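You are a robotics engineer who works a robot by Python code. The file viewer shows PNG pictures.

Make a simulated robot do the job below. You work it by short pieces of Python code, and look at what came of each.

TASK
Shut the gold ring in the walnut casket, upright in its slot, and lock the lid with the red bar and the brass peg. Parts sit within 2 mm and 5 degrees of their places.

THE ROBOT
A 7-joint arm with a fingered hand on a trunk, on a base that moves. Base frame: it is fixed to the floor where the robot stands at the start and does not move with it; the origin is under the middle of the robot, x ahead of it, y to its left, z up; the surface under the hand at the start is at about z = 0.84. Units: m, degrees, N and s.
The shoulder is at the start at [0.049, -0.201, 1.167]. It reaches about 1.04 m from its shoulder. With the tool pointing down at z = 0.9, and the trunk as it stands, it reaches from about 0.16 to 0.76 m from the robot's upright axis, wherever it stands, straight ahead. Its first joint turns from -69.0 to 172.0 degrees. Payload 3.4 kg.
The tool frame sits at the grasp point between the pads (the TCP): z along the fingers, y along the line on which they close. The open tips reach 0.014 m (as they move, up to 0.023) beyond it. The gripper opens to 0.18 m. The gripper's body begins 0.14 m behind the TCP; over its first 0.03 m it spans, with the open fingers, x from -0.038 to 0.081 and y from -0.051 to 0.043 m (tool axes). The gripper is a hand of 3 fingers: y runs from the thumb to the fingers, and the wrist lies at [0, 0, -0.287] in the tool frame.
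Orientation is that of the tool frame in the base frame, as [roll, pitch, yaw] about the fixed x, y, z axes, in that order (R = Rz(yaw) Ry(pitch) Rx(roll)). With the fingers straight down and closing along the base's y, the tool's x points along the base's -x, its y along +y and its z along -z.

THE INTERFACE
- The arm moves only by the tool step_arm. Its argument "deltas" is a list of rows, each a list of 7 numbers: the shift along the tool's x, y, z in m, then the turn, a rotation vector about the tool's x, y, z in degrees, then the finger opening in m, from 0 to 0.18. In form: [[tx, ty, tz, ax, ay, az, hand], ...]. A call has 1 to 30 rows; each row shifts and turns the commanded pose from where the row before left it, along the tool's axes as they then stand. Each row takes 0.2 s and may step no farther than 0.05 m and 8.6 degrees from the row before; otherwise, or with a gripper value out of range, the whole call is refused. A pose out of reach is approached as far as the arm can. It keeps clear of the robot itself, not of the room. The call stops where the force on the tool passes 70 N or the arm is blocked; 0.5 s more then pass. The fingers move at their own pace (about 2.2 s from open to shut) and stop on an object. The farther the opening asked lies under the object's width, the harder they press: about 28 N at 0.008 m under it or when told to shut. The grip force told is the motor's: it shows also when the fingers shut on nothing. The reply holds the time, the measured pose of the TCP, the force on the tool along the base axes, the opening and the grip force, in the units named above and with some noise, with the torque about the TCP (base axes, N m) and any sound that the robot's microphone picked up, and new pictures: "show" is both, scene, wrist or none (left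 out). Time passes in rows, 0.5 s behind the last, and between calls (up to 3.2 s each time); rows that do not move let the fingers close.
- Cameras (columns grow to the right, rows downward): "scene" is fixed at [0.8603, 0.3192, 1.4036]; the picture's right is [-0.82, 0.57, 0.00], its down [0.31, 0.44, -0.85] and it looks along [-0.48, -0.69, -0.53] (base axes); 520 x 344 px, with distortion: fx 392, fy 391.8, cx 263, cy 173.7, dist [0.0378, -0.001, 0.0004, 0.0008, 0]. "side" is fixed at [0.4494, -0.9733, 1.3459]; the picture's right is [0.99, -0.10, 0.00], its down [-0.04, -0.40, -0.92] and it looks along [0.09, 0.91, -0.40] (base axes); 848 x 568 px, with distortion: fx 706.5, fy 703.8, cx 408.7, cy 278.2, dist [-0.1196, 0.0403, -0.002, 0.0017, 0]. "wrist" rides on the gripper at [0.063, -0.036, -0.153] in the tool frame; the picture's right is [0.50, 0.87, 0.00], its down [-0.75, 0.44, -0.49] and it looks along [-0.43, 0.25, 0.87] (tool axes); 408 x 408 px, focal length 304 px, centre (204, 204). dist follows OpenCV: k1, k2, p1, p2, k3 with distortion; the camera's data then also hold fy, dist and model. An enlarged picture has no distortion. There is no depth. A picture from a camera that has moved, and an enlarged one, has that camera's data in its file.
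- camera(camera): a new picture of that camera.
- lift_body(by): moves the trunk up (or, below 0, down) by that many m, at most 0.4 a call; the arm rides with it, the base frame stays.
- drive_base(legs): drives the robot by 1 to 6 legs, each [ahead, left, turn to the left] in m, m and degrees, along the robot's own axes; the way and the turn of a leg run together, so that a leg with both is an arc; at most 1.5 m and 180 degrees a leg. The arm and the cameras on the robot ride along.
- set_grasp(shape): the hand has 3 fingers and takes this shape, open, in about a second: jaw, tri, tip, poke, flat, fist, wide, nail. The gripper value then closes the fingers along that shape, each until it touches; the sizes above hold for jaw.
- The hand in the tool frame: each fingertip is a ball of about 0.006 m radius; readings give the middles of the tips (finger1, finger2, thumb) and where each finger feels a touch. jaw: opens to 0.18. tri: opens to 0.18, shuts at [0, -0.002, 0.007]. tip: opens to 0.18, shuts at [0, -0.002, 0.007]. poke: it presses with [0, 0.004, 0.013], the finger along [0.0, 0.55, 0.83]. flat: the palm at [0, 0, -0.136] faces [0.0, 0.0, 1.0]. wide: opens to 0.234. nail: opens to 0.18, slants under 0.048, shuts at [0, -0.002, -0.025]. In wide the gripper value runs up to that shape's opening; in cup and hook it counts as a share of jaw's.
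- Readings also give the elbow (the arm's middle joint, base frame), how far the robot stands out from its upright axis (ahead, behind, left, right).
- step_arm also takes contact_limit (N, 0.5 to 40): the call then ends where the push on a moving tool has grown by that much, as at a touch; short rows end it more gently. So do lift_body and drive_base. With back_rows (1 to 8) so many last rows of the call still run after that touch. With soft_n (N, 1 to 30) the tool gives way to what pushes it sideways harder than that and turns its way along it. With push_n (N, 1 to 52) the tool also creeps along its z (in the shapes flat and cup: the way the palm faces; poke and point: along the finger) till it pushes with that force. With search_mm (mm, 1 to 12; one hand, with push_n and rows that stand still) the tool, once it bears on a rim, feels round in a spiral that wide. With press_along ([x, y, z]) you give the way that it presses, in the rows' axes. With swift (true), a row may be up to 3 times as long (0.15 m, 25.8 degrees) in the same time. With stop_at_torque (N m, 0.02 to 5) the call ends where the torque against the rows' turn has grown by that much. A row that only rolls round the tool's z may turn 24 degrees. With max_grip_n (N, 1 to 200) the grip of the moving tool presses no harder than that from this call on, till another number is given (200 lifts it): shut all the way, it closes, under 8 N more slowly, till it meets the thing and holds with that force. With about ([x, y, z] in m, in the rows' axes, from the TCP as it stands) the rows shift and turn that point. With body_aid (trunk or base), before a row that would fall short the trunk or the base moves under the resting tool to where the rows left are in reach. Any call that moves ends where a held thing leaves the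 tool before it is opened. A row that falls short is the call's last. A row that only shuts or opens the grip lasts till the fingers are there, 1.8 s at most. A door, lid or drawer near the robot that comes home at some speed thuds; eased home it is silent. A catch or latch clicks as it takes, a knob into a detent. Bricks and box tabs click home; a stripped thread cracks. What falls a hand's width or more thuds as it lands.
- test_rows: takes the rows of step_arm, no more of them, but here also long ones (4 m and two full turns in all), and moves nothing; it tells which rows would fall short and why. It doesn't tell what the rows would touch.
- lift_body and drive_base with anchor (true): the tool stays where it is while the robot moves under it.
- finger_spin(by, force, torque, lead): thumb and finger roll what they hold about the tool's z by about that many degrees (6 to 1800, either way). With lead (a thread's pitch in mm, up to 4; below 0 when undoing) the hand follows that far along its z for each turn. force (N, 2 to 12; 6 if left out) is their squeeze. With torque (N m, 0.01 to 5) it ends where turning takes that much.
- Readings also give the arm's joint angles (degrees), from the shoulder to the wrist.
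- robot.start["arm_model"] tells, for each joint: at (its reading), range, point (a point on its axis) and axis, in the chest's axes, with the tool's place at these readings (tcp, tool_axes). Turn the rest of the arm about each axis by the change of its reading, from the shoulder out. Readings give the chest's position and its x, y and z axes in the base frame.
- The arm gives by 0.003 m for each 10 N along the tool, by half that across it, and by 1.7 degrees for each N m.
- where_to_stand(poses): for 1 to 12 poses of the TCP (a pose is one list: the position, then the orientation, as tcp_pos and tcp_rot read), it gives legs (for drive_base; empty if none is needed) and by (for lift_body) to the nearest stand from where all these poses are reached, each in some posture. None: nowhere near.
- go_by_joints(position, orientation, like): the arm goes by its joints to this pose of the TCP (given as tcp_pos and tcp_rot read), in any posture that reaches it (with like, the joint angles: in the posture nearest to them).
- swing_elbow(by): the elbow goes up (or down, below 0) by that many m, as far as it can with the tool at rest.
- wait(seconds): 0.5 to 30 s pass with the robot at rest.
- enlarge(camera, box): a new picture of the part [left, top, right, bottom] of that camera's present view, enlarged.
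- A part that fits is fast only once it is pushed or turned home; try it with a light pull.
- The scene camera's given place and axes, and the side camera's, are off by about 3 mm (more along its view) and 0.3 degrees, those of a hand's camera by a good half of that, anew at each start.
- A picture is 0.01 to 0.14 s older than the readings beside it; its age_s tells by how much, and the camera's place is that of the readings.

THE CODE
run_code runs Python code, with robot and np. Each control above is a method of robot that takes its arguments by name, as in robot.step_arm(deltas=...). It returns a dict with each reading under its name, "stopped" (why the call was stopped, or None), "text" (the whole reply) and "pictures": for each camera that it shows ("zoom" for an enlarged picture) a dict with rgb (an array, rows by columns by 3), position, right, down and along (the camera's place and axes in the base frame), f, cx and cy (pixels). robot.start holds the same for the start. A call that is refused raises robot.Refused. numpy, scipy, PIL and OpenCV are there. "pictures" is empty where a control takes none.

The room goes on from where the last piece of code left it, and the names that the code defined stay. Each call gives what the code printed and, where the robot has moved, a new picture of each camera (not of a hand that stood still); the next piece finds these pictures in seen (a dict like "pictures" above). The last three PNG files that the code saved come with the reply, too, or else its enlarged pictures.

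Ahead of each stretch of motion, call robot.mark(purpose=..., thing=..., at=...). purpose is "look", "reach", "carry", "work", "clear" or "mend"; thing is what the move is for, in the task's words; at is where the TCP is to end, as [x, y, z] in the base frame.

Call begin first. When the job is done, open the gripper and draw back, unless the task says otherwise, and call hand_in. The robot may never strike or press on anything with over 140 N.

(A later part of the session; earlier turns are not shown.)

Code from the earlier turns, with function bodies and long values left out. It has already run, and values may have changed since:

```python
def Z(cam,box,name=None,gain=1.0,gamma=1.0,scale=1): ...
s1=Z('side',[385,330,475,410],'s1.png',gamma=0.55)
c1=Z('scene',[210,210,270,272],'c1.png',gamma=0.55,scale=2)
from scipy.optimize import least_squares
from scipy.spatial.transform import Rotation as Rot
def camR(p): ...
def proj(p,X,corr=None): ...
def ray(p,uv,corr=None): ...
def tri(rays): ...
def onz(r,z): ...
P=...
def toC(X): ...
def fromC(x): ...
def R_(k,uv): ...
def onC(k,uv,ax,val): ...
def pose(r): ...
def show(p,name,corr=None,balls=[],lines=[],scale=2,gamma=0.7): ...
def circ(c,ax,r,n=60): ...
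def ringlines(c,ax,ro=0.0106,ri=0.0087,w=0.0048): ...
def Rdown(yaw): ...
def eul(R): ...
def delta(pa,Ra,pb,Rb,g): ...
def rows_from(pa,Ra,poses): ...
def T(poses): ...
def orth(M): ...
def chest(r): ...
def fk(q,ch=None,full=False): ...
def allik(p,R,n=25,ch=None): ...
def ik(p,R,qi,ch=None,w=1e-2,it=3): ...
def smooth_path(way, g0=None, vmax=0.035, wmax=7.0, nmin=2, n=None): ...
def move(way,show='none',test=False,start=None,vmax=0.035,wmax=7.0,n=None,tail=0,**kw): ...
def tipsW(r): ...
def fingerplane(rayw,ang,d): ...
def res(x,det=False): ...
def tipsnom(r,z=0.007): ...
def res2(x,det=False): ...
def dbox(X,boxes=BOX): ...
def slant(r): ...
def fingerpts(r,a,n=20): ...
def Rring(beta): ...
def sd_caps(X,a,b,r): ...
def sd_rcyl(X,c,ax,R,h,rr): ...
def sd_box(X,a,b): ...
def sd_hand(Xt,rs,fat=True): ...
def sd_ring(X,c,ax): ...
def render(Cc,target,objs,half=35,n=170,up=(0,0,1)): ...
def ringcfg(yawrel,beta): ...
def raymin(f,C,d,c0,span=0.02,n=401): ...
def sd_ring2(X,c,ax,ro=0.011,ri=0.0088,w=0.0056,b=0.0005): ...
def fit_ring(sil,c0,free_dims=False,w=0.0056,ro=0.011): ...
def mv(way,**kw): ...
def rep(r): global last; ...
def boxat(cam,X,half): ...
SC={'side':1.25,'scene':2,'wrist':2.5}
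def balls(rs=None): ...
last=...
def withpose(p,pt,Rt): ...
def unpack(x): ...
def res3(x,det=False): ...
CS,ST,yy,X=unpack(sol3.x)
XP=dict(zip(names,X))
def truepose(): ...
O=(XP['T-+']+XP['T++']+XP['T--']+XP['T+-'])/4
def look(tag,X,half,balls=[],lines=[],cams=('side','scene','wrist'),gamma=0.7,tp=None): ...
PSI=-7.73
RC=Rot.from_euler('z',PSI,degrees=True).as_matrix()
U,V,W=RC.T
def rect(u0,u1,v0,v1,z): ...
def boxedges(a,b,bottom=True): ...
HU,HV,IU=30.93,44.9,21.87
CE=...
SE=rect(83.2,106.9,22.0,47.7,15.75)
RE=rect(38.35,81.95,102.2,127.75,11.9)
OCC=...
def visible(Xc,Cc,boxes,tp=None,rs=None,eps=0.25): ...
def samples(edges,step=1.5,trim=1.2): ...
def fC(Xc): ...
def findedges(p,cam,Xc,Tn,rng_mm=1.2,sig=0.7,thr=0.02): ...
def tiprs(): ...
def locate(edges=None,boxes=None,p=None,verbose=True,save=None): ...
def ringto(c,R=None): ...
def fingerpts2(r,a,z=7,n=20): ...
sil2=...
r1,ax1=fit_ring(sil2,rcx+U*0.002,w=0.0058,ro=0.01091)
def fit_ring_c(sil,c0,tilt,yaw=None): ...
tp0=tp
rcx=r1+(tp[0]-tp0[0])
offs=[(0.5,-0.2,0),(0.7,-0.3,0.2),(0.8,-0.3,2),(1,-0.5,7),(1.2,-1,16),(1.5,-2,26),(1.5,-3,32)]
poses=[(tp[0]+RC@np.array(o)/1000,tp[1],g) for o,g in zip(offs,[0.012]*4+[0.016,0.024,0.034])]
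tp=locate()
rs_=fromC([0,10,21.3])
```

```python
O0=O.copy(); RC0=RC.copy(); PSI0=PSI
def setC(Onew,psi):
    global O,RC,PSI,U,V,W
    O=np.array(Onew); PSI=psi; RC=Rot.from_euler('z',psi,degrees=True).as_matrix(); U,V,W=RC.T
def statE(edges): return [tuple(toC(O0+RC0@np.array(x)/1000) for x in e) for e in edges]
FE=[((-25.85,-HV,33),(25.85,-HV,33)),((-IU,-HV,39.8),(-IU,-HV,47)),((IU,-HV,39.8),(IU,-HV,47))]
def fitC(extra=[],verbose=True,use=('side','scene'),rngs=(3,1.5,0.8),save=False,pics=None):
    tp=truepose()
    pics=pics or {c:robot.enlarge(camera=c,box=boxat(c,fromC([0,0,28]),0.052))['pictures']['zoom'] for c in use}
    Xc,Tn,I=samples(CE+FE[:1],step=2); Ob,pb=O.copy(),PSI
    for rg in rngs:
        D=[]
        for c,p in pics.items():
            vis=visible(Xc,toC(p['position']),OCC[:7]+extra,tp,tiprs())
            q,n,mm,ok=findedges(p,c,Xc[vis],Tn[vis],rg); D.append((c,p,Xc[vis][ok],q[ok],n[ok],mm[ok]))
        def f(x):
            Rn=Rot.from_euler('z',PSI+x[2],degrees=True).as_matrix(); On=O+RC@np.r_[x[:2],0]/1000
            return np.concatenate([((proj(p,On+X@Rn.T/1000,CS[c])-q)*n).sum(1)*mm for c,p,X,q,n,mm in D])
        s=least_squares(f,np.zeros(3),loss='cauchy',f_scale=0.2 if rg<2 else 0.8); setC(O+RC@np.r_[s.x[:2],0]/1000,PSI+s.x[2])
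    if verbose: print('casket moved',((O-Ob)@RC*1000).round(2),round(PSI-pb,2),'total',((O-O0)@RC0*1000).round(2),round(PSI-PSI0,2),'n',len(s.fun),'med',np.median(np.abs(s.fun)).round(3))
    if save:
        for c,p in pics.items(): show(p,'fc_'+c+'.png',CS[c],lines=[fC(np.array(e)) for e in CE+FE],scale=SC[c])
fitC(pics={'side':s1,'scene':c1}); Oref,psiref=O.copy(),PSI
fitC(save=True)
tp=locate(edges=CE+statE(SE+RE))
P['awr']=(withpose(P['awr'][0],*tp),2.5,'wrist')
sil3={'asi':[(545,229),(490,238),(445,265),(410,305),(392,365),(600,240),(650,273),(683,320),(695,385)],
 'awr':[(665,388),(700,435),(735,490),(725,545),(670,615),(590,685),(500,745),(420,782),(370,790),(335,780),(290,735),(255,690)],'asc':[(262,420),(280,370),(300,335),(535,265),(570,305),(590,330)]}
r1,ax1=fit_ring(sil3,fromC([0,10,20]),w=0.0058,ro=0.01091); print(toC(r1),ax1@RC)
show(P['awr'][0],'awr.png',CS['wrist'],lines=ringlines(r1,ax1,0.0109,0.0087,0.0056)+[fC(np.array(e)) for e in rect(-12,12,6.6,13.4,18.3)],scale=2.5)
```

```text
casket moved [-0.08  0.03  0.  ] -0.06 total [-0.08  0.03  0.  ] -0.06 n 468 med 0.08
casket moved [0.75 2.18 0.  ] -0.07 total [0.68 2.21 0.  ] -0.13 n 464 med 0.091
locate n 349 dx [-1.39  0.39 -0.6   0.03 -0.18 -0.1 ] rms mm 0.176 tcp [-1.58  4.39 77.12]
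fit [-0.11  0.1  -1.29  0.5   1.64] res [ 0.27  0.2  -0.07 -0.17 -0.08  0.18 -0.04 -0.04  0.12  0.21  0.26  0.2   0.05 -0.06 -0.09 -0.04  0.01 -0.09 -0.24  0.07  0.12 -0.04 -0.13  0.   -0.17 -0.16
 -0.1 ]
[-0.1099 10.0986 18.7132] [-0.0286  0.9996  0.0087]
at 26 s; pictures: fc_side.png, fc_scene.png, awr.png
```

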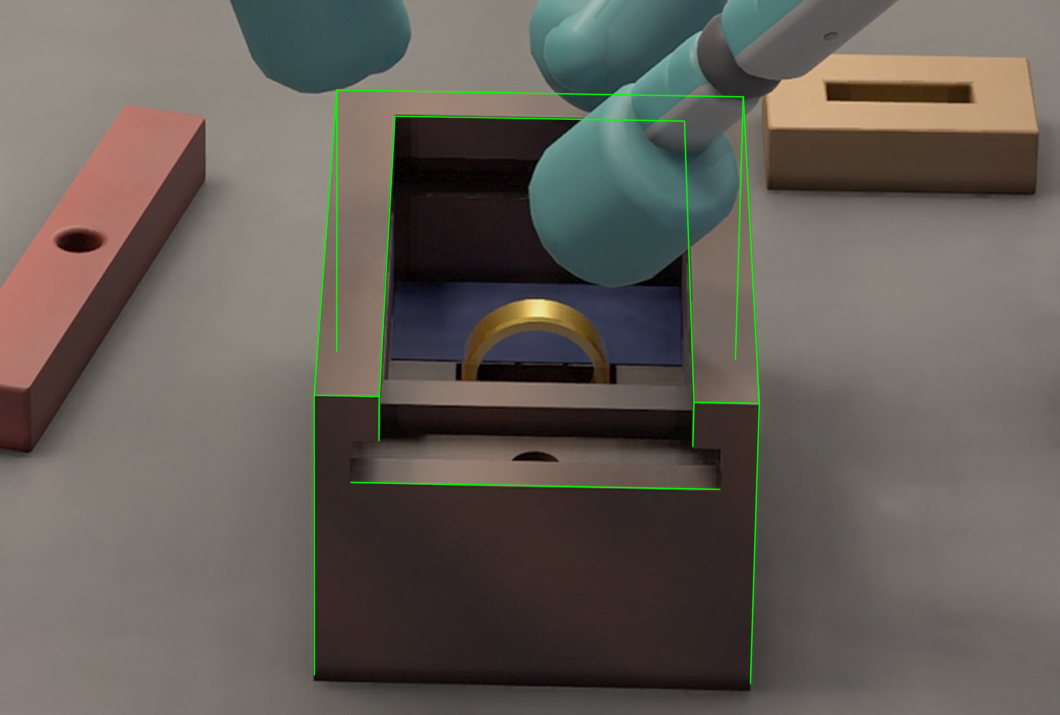

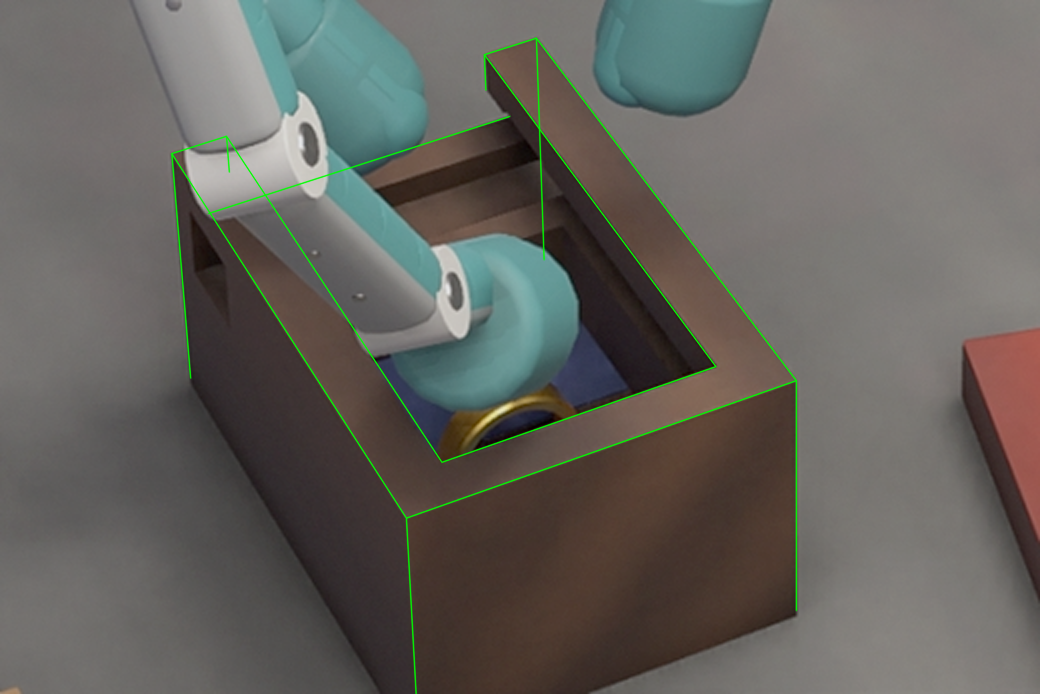

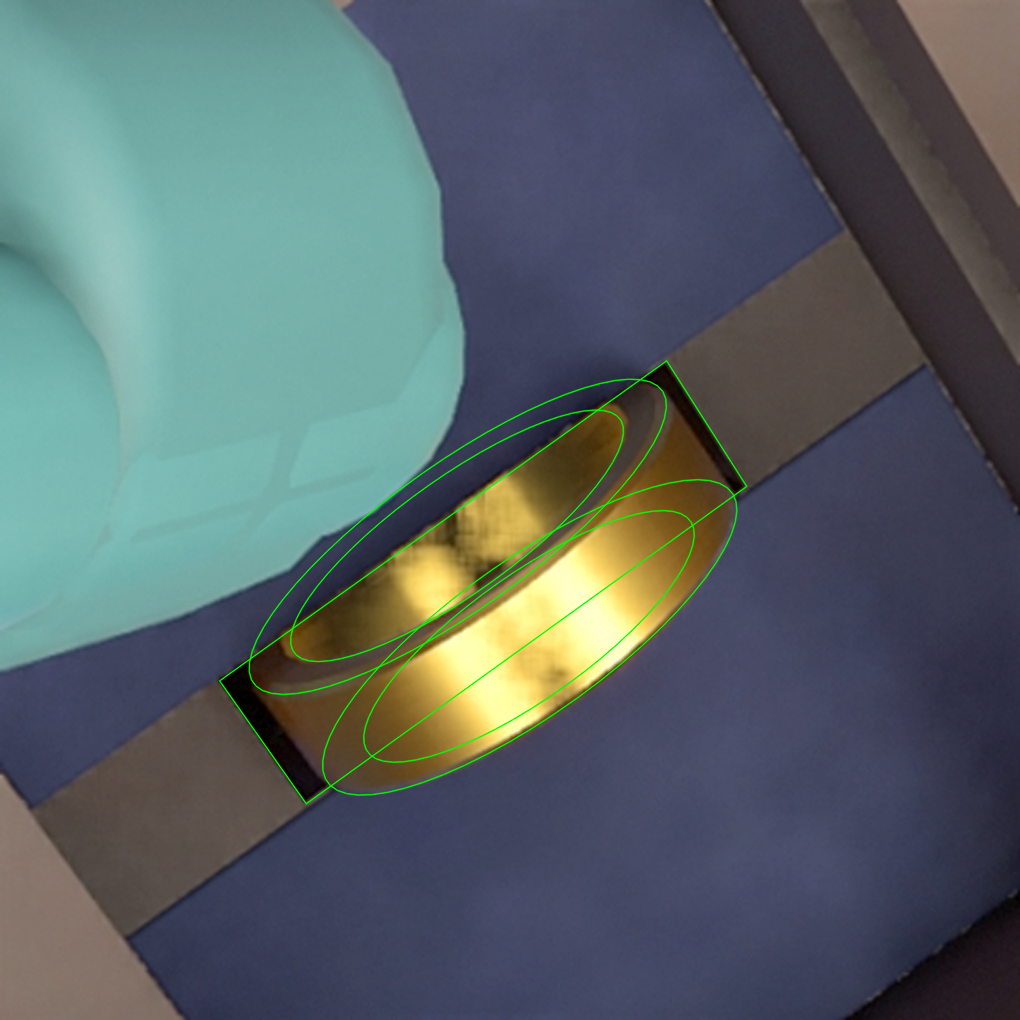

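```python
Lc=np.mean([XP[k] for k in ['L--','L+-','L++','L-+']],0); Kc=np.mean([XP[k] for k in ['K--','K+-','K++','K-+']],0)
lv=(XP['L++']+XP['L-+']-XP['L--']-XP['L+-'])/2; lyaw=np.degrees(np.arctan2(lv[1],lv[0]))-90
print(Lc,Kc,lyaw)
RL=Rdown(lyaw)
lidTCP=np.r_[Lc[:2],Kc[2]-0.0055+0.007]+RL[:,1]*0.0041
print(lidTCP)
way=[(tp[0]+[0.05,-0.05,0.008],Rot.from_rotvec(Rot.from_matrix(RL@tp[1].T).as_rotvec()*0.33).as_matrix()@tp[1],0.034),(lidTCP+[-0.01,0.01,0.04],RL,0.034),(lidTCP+W*0.018,RL,0.034)]
mv(way,start=tp,test=True)
robot.mark(purpose='reach',thing='lid',at=[float(x) for x in lidTCP])
r=mv(way,start=tp)
```

```text
[ 0.7177 -0.3435  0.8542] [ 0.7177 -0.3436  0.872 ] -41.15663424812529
[ 0.7204 -0.3404  0.8735]
14 every row is in reach
fingertips at the last pose, as now bent (base frame): [[0.714, -0.319, 0.884], [0.744, -0.345, 0.885], [0.706, -0.358, 0.884]]
time: 28.9
tcp_pos: [0.7218, -0.3407, 0.8923]
tcp_rot: [-180.0, -0.2, 139.2]
ft_force: [0.5, 0.7, -0.1]
wrist_torque: [0.02, 0.01, -0.01]
gripper_width: 0.0326
gripper_force: 0.0
fingertips: [[0.0195, 0.0109, 0.0078], [-0.0207, 0.0109, 0.0066], [0.0001, -0.0242, 0.0078]]
joint angles: [98.9, 38.3, -95.4, 45.8, -86.0, 89.6, 138.1]
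joints allow a turn about the tool's z of: [30.0, -310.0]
true [ 182.15 -130.74   43.22] err mm [ 1.4  -0.11  0.79] err deg [0.05 0.09 0.37]
at 29 s; pictures: scene, wrist, side
```

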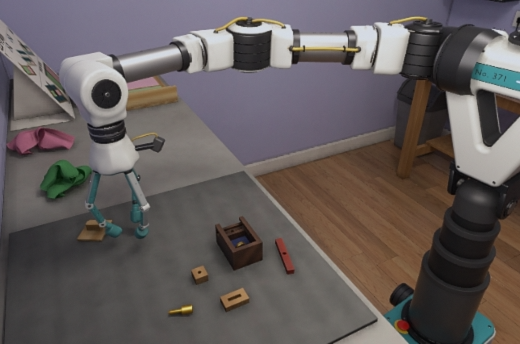

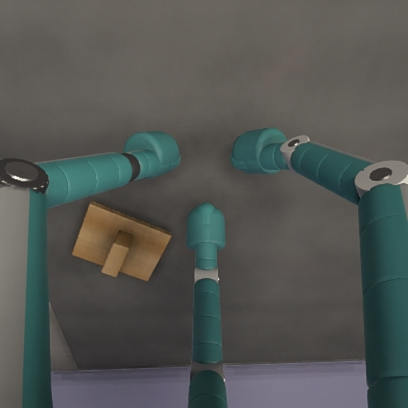

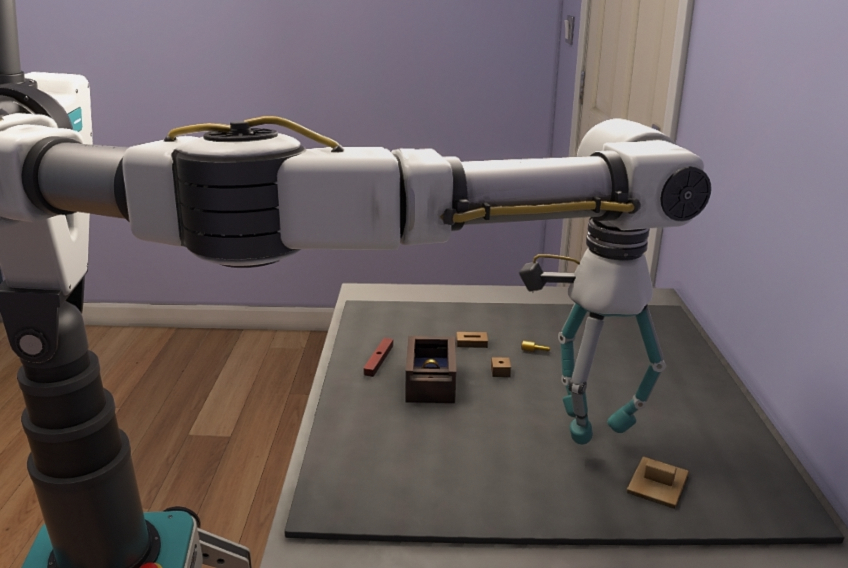

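```python
r=rep(robot.wait(seconds=0.5))
P['s6']=(Z('side',[615,447,705,515],'s6.png',gamma=0.7),1,'side')
P['c6']=(Z('scene',[68,210,128,252],'c6.png',gamma=0.7,scale=2),2,'scene')
tp=truepose()
P['w10']=(withpose(Z('wrist',[62,185,180,303],'w10.png',gamma=0.7,scale=2.5),*tp),2.5,'wrist')
fitC()
```

```text
time: 29.5
tcp_pos: [0.7218, -0.3408, 0.8921]
tcp_rot: [-180.0, -0.1, 139.2]
ft_force: [-0.5, -0.6, 1.3]
mean force: [0.07, -0.46, 0.23]
wrist_torque: [-0.01, -0.02, -0.02]
gripper_width: 0.0326
gripper_force: 0.1
fingertips: [[0.0195, 0.0109, 0.0078], [-0.0207, 0.0109, 0.0066], [0.0001, -0.0242, 0.0078]]
joint angles: [98.9, 38.3, -95.4, 45.8, -86.0, 89.5, 138.2]
side [615, 447, 705, 515] (572, 848, 3) 5477.9 -1575.6 -1337.9
scene [68, 210, 128, 252] (347, 520, 3) 3245.5 1616.6 -298.2
wrist [62, 185, 180, 303] (408, 408, 3) 1050.3 491.0 65.7
casket moved [ 0.03 -0.06  0.  ] -0.03 total [0.71 2.15 0.  ] -0.16 n 605 med 0.085
at 30 s; pictures: scene, wrist, side, s6.png, c6.png, w10.png
```

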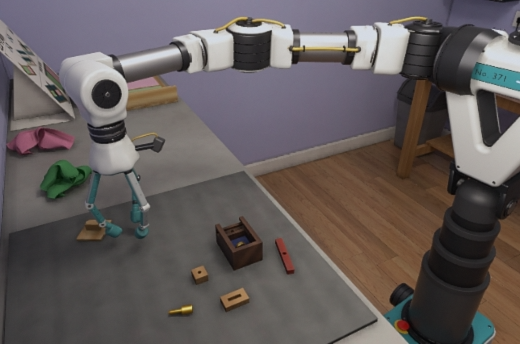

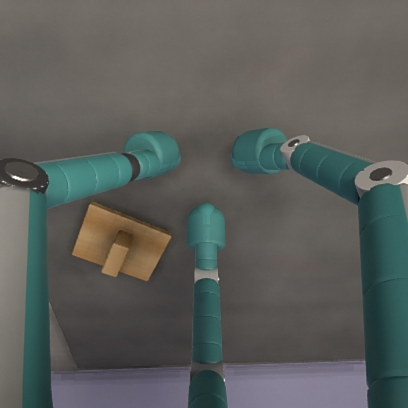

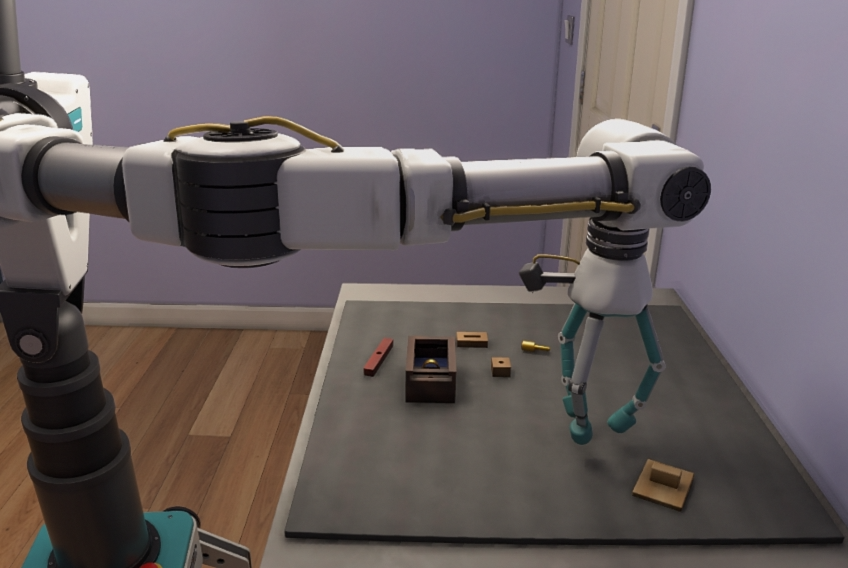

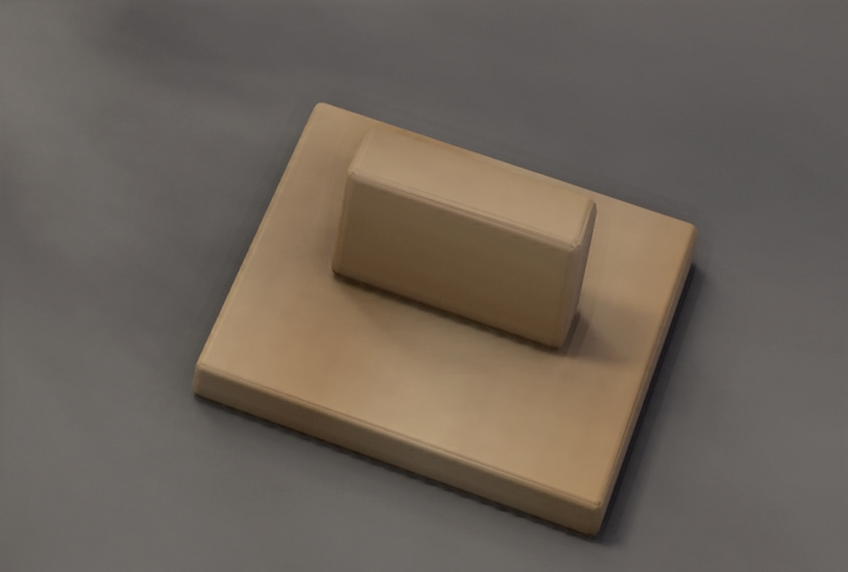

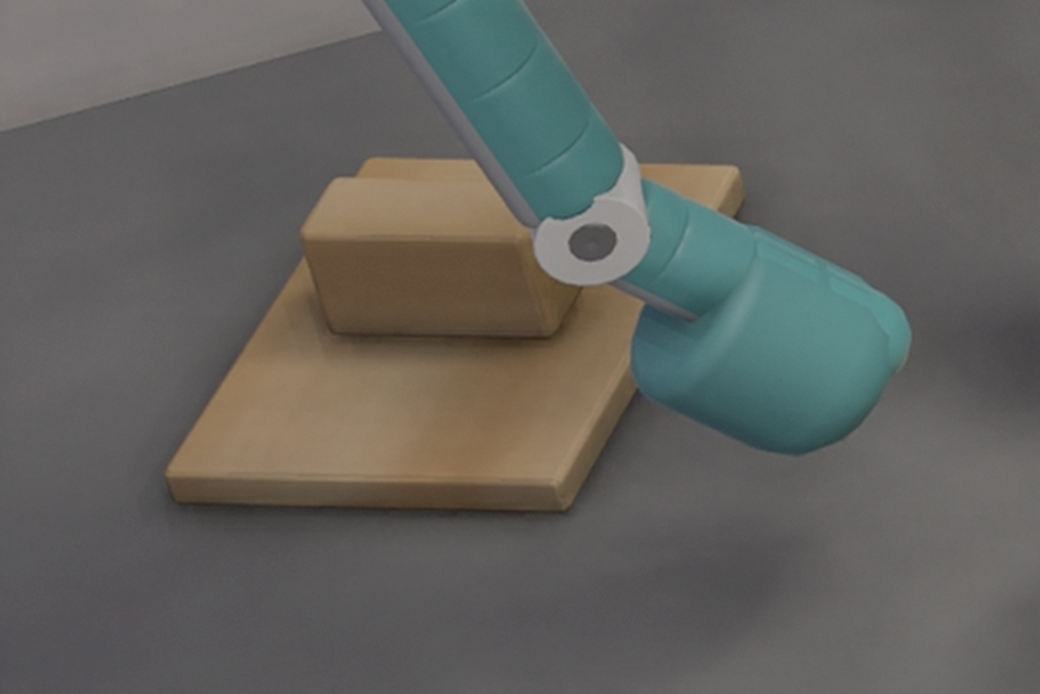

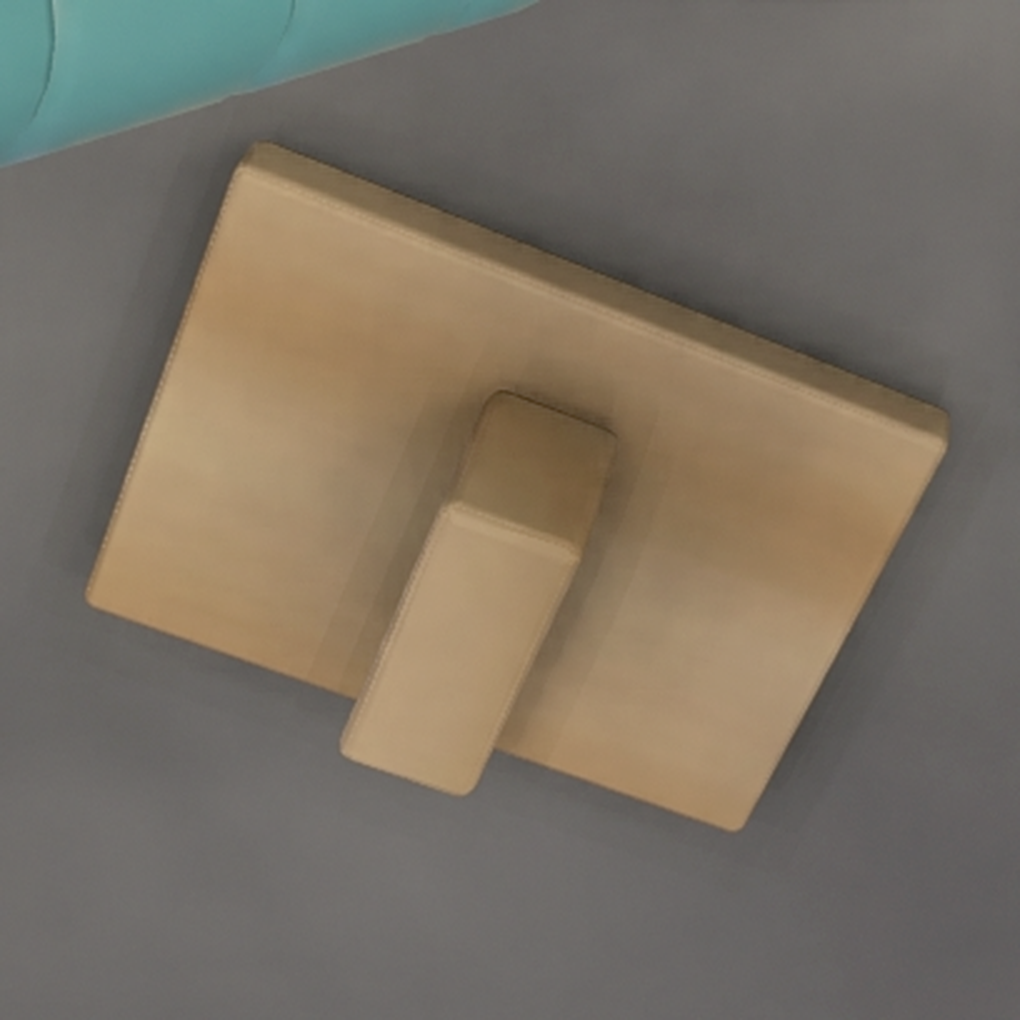

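```python
ob={'L--':dict(s6=(196,365),c6=(739,167),w10=(240,163)),'L+-':dict(s6=(603,503),c6=(366,157),w10=(84,602)),'L++':dict(s6=(698,227),c6=(165,472),w10=(740,834)),'L-+':dict(s6=(318,101),c6=(560,482),w10=(948,444))}
LN={}
for n,o in ob.items():
    LN[n],e=tri([R_(k,uv) for k,uv in o.items()]); print(n,LN[n],np.round(e,2))
Lc=np.mean(list(LN.values()),0); lv=(LN['L++']+LN['L-+']-LN['L--']-LN['L+-'])/2; lu=(LN['L++']-LN['L-+']-LN['L--']+LN['L+-'])/2
lyaw=np.degrees(np.arctan2(lv[1],lv[0]))-90; print(Lc,lyaw,np.degrees(np.arctan2(lu[1],lu[0])),np.linalg.norm(lv),np.linalg.norm(lu))
RL=Rdown(lyaw); lidTCP=np.r_[Lc[:2],0.8735]+RL[:,1]*0.0041
mv([(lidTCP+W*0.025,RL,0.034),(lidTCP,RL,0.034),(lidTCP+W*0.05,RL,0.034)],test=True)
print(ik(lidTCP,RL,np.array(last['joint angles'])))
```

```text
L-- [ 0.7392 -0.4278  0.8543] [0.44 0.28 0.56]
L+- [ 0.7797 -0.4583  0.8547] [0.15 0.3  0.37]
L++ [ 0.8178 -0.4081  0.8545] [0.48 0.28 0.72]
L-+ [ 0.7775 -0.3775  0.8545] [0.32 0.31 0.6 ]
[ 0.7785 -0.4179  0.8545] -37.22466614214449 -37.12294581175302 0.0630933833731242 0.050617885275658796
7 would fall short: row 3, 4 (row 3: joint 4 at its end (1 is at the shoulder); short by 0.013 m and 1.0 degrees; the last pose is in reach with the trunk moved by -0.05 m; with body_aid the robot looks for a place from which the rows are in reach)
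fingertips at the last pose, as now bent (base frame): [[0.772, -0.393, 0.916], [0.803, -0.418, 0.917], [0.766, -0.433, 0.916]]
(array([  96.6232,   22.6404, -146.9864,    3.9765,  -33.252 ,   86.025 ,  106.7646]), np.float64(0.012383945940008322))
at 30 s; pictures: scene, wrist, side
```

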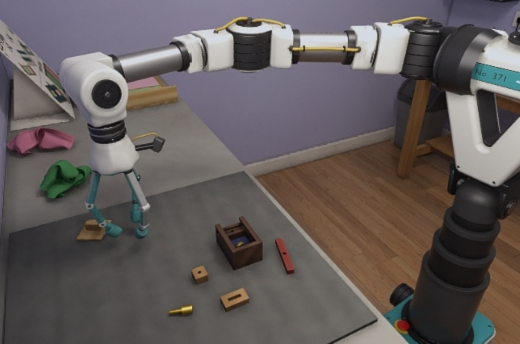

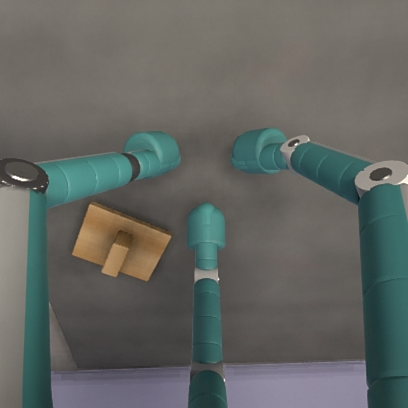

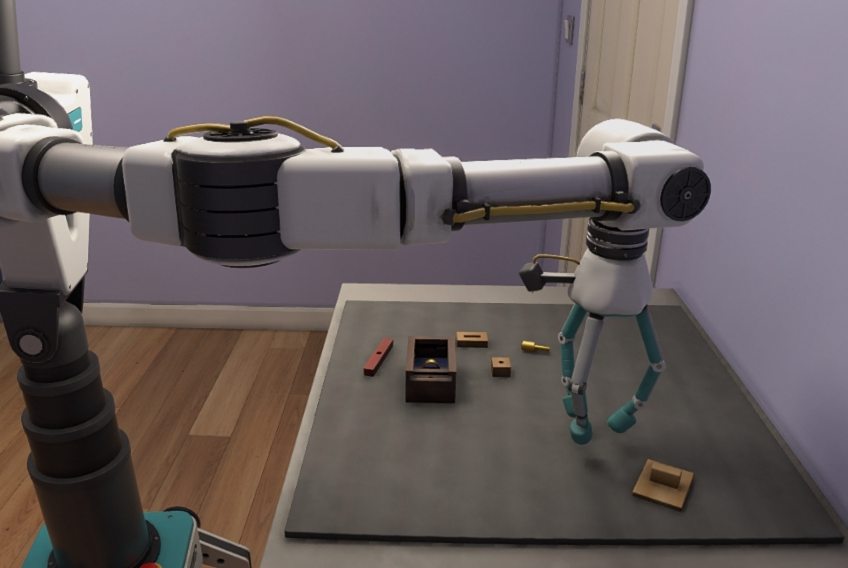

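```python
TILT=Rot.from_euler('y',-7,degrees=True).as_matrix()
RL=Rdown(lyaw)@TILT; print(RL[:,2])
gripP=np.r_[Lc[:2],0.8667]
lidTCP=gripP-RL@np.array([0,-0.0041,0.007])
way=[((truepose()[0]+lidTCP)/2*[1,1,0]+[0,0,0.912],Rdown((lyaw-41)/2)@Rot.from_euler('y',-4.5,degrees=True).as_matrix(),0.034),(lidTCP+W*0.02,RL,0.034)]
mv(way+[(lidTCP,RL,0.034),(lidTCP+W*0.05,RL,0.034)],test=True)
print(ik(lidTCP,RL,np.array(last['joint angles'])))
robot.mark(purpose='reach',thing='lid',at=[float(x) for x in lidTCP])
r=mv(way,vmax=0.02,tail=1)
```

```text
[ 0.097  -0.0737 -0.9925]
7 every row is in reach
fingertips at the last pose, as now bent (base frame): [[0.772, -0.393, 0.913], [0.803, -0.417, 0.919], [0.766, -0.433, 0.916]]
(array([ 96.3216,  31.5486, -96.0777,  22.9602, -87.816 ,  82.2161, 118.8056]), np.float64(1.757624341883918e-11))
time: 32.3
tcp_pos: [0.7813, -0.4133, 0.8939]
tcp_rot: [179.8, 7.0, 142.4]
ft_force: [0.7, 0.1, -0.6]
wrist_torque: [-0.02, 0.01, -0.02]
gripper_width: 0.0326
gripper_force: 0.1
fingertips: [[0.0195, 0.0109, 0.0078], [-0.0207, 0.0109, 0.0066], [0.0001, -0.0242, 0.0078]]
joint angles: [98.5, 32.3, -95.6, 25.7, -88.9, 84.1, 121.0]
joints allow a turn about the tool's z of: [50.0, -290.0]
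true [ 251.09 -194.33   44.82] err mm [0.84 0.96 0.25] err deg [ 0.2  -0.17 -0.3 ]
at 32 s; pictures: scene, wrist, side
```

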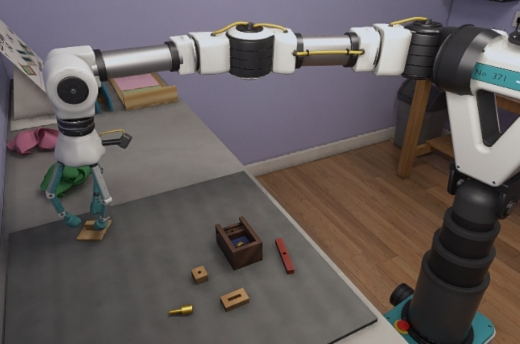

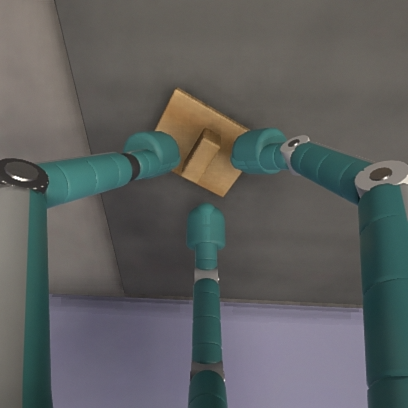

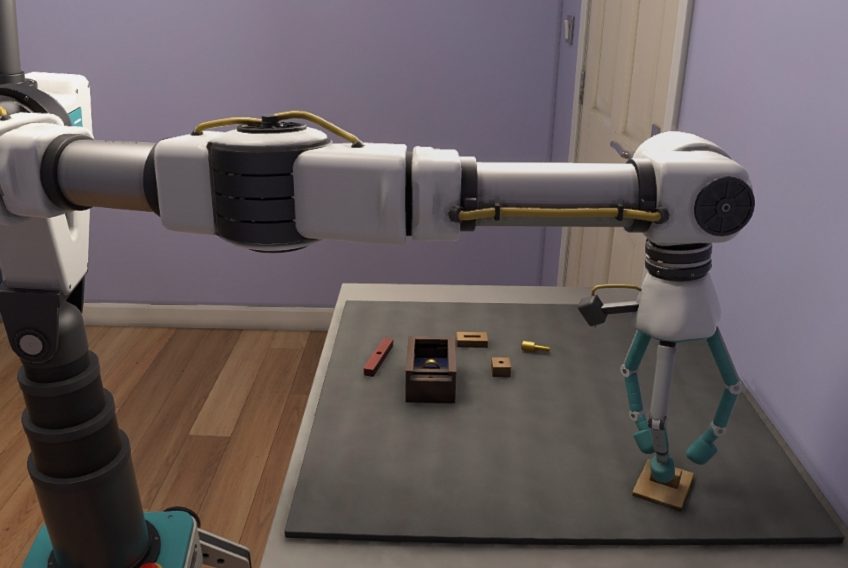

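```python
LW,LL,LT=25.35,31.65,5.3
LIDB=[((-LW,-LL,0),(LW,LL,LT)),((-14.6,-5.8,LT),(14.6,5.8,23.0))]
LIDE=rect(-LW,LW,-LL,LL,LT)+rect(-14.6,14.6,-5.8,5.8,23.0)
LIDE_ALL=LIDE+rect(-LW,LW,-LL,LL,0.2)+[((x,y,LT+2),(x,y,22)) for x in(-14.6,14.6) for y in(-5.8,5.8)]
def objW(ob,X): return ob[0]+np.atleast_2d(X)@ob[1].T/1000
def objlines(ob,E): return [objW(ob,np.array(e,float)) for e in E]
def fitobj(ob,E,B,pics,prior,rngs=(2,1.2,0.7),tp=None,occ=None,verbose=True,thr=0.025,save=None,extra_vis=None):
    tp=tp or truepose(); X,Tn,I=samples(E,step=1.2); ob0=ob; x=np.zeros(6); occ=OCC[:7] if occ is None else occ
    mk=lambda x:(ob0[0]+RC@x[:3]/1000,Rot.from_rotvec(RC@x[3:],degrees=True).as_matrix()@ob0[1])
    for rg in rngs:
        ob=mk(x); D=[]; Xc=toC(objW(ob,X)); Tc=Tn@ob[1].T@RC
        for c,p in pics:
            vis=visible(X,(p['position']-ob[0])@ob[1]*1000,B,eps=0.3)&visible(Xc,toC(p['position']),occ,tp,tiprs(),eps=-0.4)
            if not vis.any(): continue
            q,n,mm,ok=findedges(p,c,Xc[vis],Tc[vis],rg,thr=thr); D.append((c,p,X[vis][ok],q[ok],n[ok],mm[ok]))
        def f(x): return np.concatenate([((proj(p,objW(mk(x),Xo),CS[c])-q)*n).sum(1)*mm/0.25 for c,p,Xo,q,n,mm in D]+[x/np.array(prior)])
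        s=least_squares(f,x,loss='soft_l1' if rg>1.5 else 'cauchy',f_scale=1); x=s.x
    ob=mk(x)
    if verbose: print('obj d',x.round(2),'n',[len(d[2]) for d in D],'med',(np.median(np.abs(s.fun[:-6]))*.25).round(3),'pos',toC(ob[0]).round(2),'rot',Rot.from_matrix(RC.T@ob[1]).as_euler('xyz',degrees=True).round(2))
    if save:
        for c,p,Xo,q,n,mm in D:
            show(p,save+c[:2]+'.png',CS[c],lines=objlines(ob,E),scale=SC[c]); P[save+c[:2]]=(p,SC[c],c)
    return ob
def pics_at(X,half,tp,cams=('side','scene','wrist')):
    out=[]
    for c in cams:
        p=robot.enlarge(camera=c,box=boxat(c,X,half))['pictures']['zoom']
        out.append((c,withpose(p,*tp) if c=='wrist' else p))
    return out
tp=truepose()
lid=(np.r_[Lc[:2],O[2]],Rot.from_euler('z',lyaw,degrees=True).as_matrix())
pcs=pics_at(lid[0]+W*0.01,0.045,tp)
lidF=fitobj(lid,LIDE_ALL,LIDB,pcs[:2],[3,3,0.3,0.02,0.02,2],tp=tp,save='f')
lidWr=fitobj(lidF,LIDE_ALL,LIDB,pcs[2:],[3,3,0.4,0.02,0.02,2],tp=tp,save='f')
```

```text
obj d [-0.14 -0.12 -0.36  0.33  0.    0.21] n [267, 251] med 0.244 pos [ 248.85 -199.41   -0.36] rot [  0.29   0.17 -29.12]
obj d [ 0.61  0.18  0.58 -0.   -0.    0.01] n [261] med 0.078 pos [ 249.46 -199.22    0.23] rot [  0.29   0.16 -29.11]
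at 32 s; pictures: fsi.png, fsc.png, fwr.png
```

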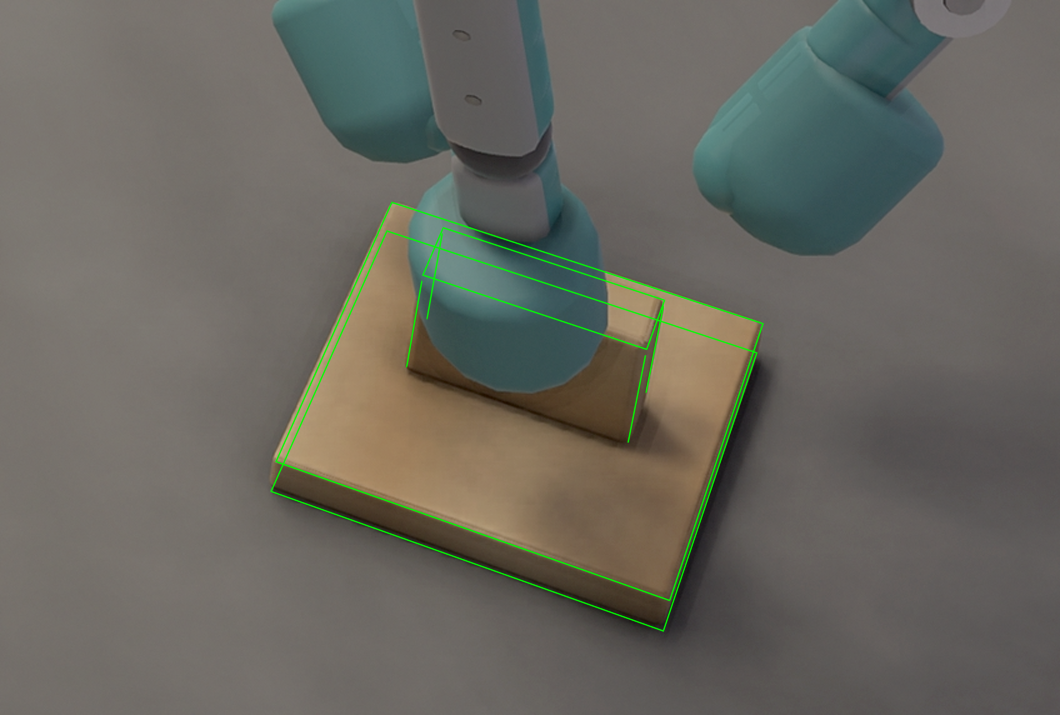

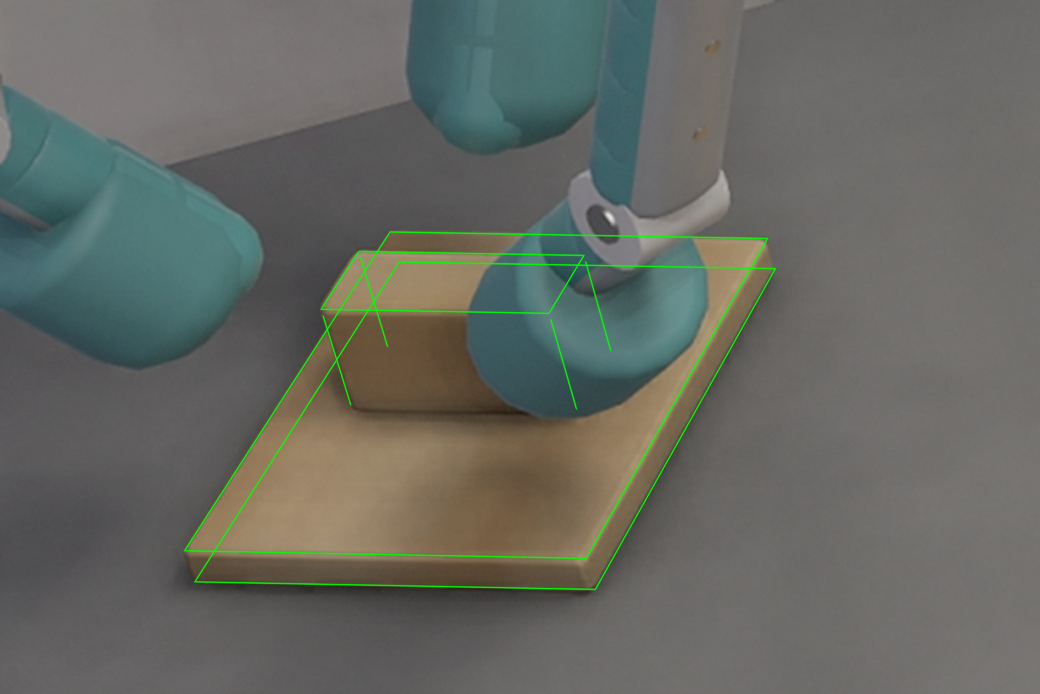

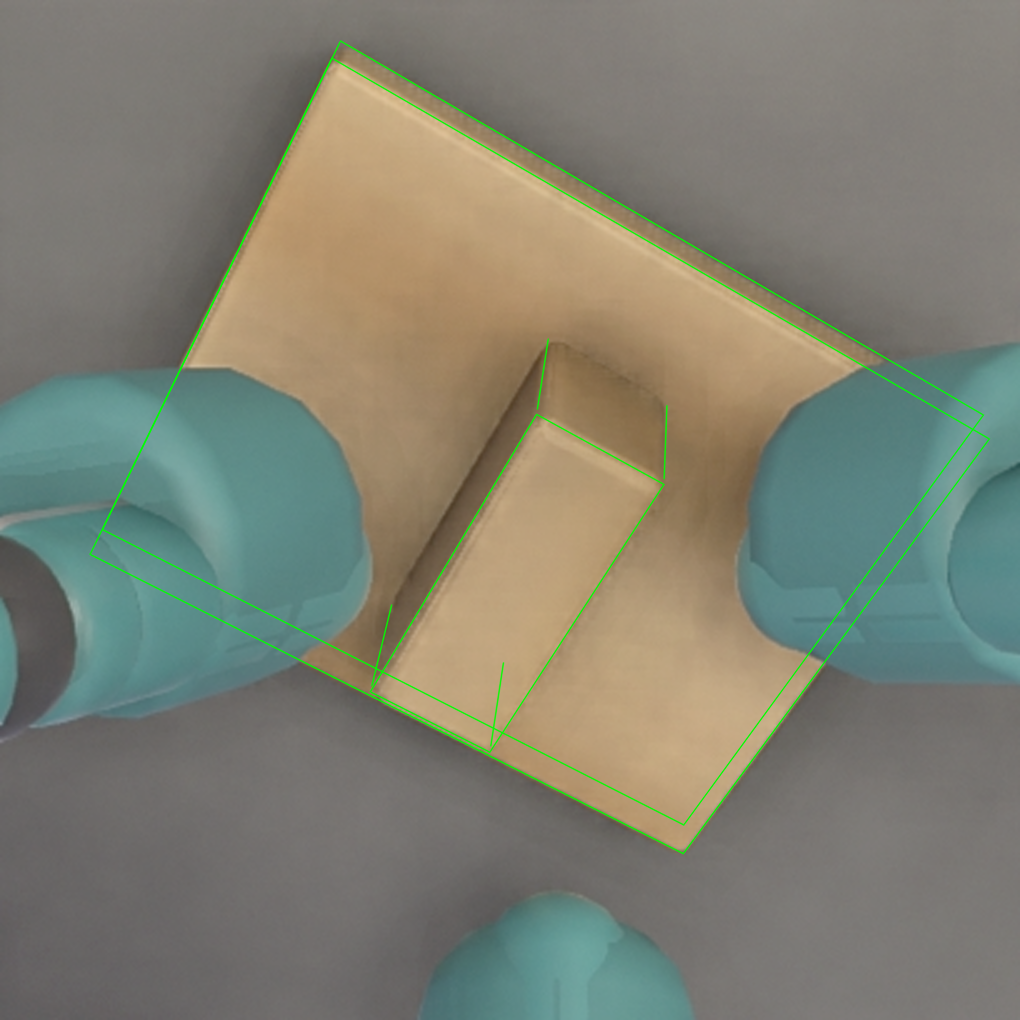

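```python
yawL=np.degrees(np.arctan2(lidWr[1][1,0],lidWr[1][0,0]))
RL=Rdown(yawL)@TILT
lidTCP=lidWr[0]+W*0.0176-RL@np.array([0,-0.0045,0.007])
poses=smooth_path([(tp[0],tp[1],0.034),(lidTCP,RL,0.030)],n=4)
rows=rows_from(*tp,poses)+[[0,0,0,0,0,0,0.030],[0,0,0,0,0,0,0.008],[0,0,0,0,0,0,0.008],[0,0,0,0,0,0,0.008]]
r=rep(robot.step_arm(deltas=rows,max_grip_n=8))
tp=truepose()
pcs=pics_at(lid[0]+W*0.01,0.045,tp)
lidF2=fitobj(lidF,LIDE_ALL,LIDB,pcs[:2],[3,3,0.3,1,1,2],tp=tp,save='f')
lidWr2=fitobj(lidF2,LIDE_ALL,LIDB,pcs[2:],[3,3,0.4,0.2,0.2,2],tp=tp,save='f')
print(tp[1].T@(lidWr2[0]-tp[0])*1000)
```

```text
time: 35.0
tcp_pos: [0.7792, -0.4133, 0.8752]
tcp_rot: [-179.7, 6.8, 143.0]
ft_force: [-1.0, 0.4, 0.6]
mean force: [-0.13, 0.21, -0.07]
wrist_torque: [0.0, -0.01, -0.01]
gripper_width: 0.0135
gripper_force: 7.7
fingertips: [[0.0052, 0.0065, 0.0061], [-0.0064, 0.0056, 0.0053], [0.0002, -0.0141, 0.0074]]
touch: [[0.0046, 0.003, 0.0063], [-0.0042, 0.0018, 0.0057], [0.0001, -0.0096, 0.0072]]
joint angles: [96.9, 32.1, -95.7, 25.4, -89.0, 82.9, 120.5]
joints allow a turn about the tool's z of: [50.0, -290.0]
obj d [ 0.3   0.82  1.05  1.79 -0.88  0.06] n [217, 190] med 0.228 pos [ 249.15 -198.59    0.69] rot [  2.28   0.27 -29.05]
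obj d [-0.64  0.64  1.57 -0.32 -0.73  0.53] n [168] med 0.11 pos [ 248.51 -197.95    2.26] rot [  2.35  -0.52 -28.52]
[ 1.7403 -3.0971 23.8327]
at 35 s; pictures: scene, wrist, side, fsi.png, fsc.png, fwr.png
```

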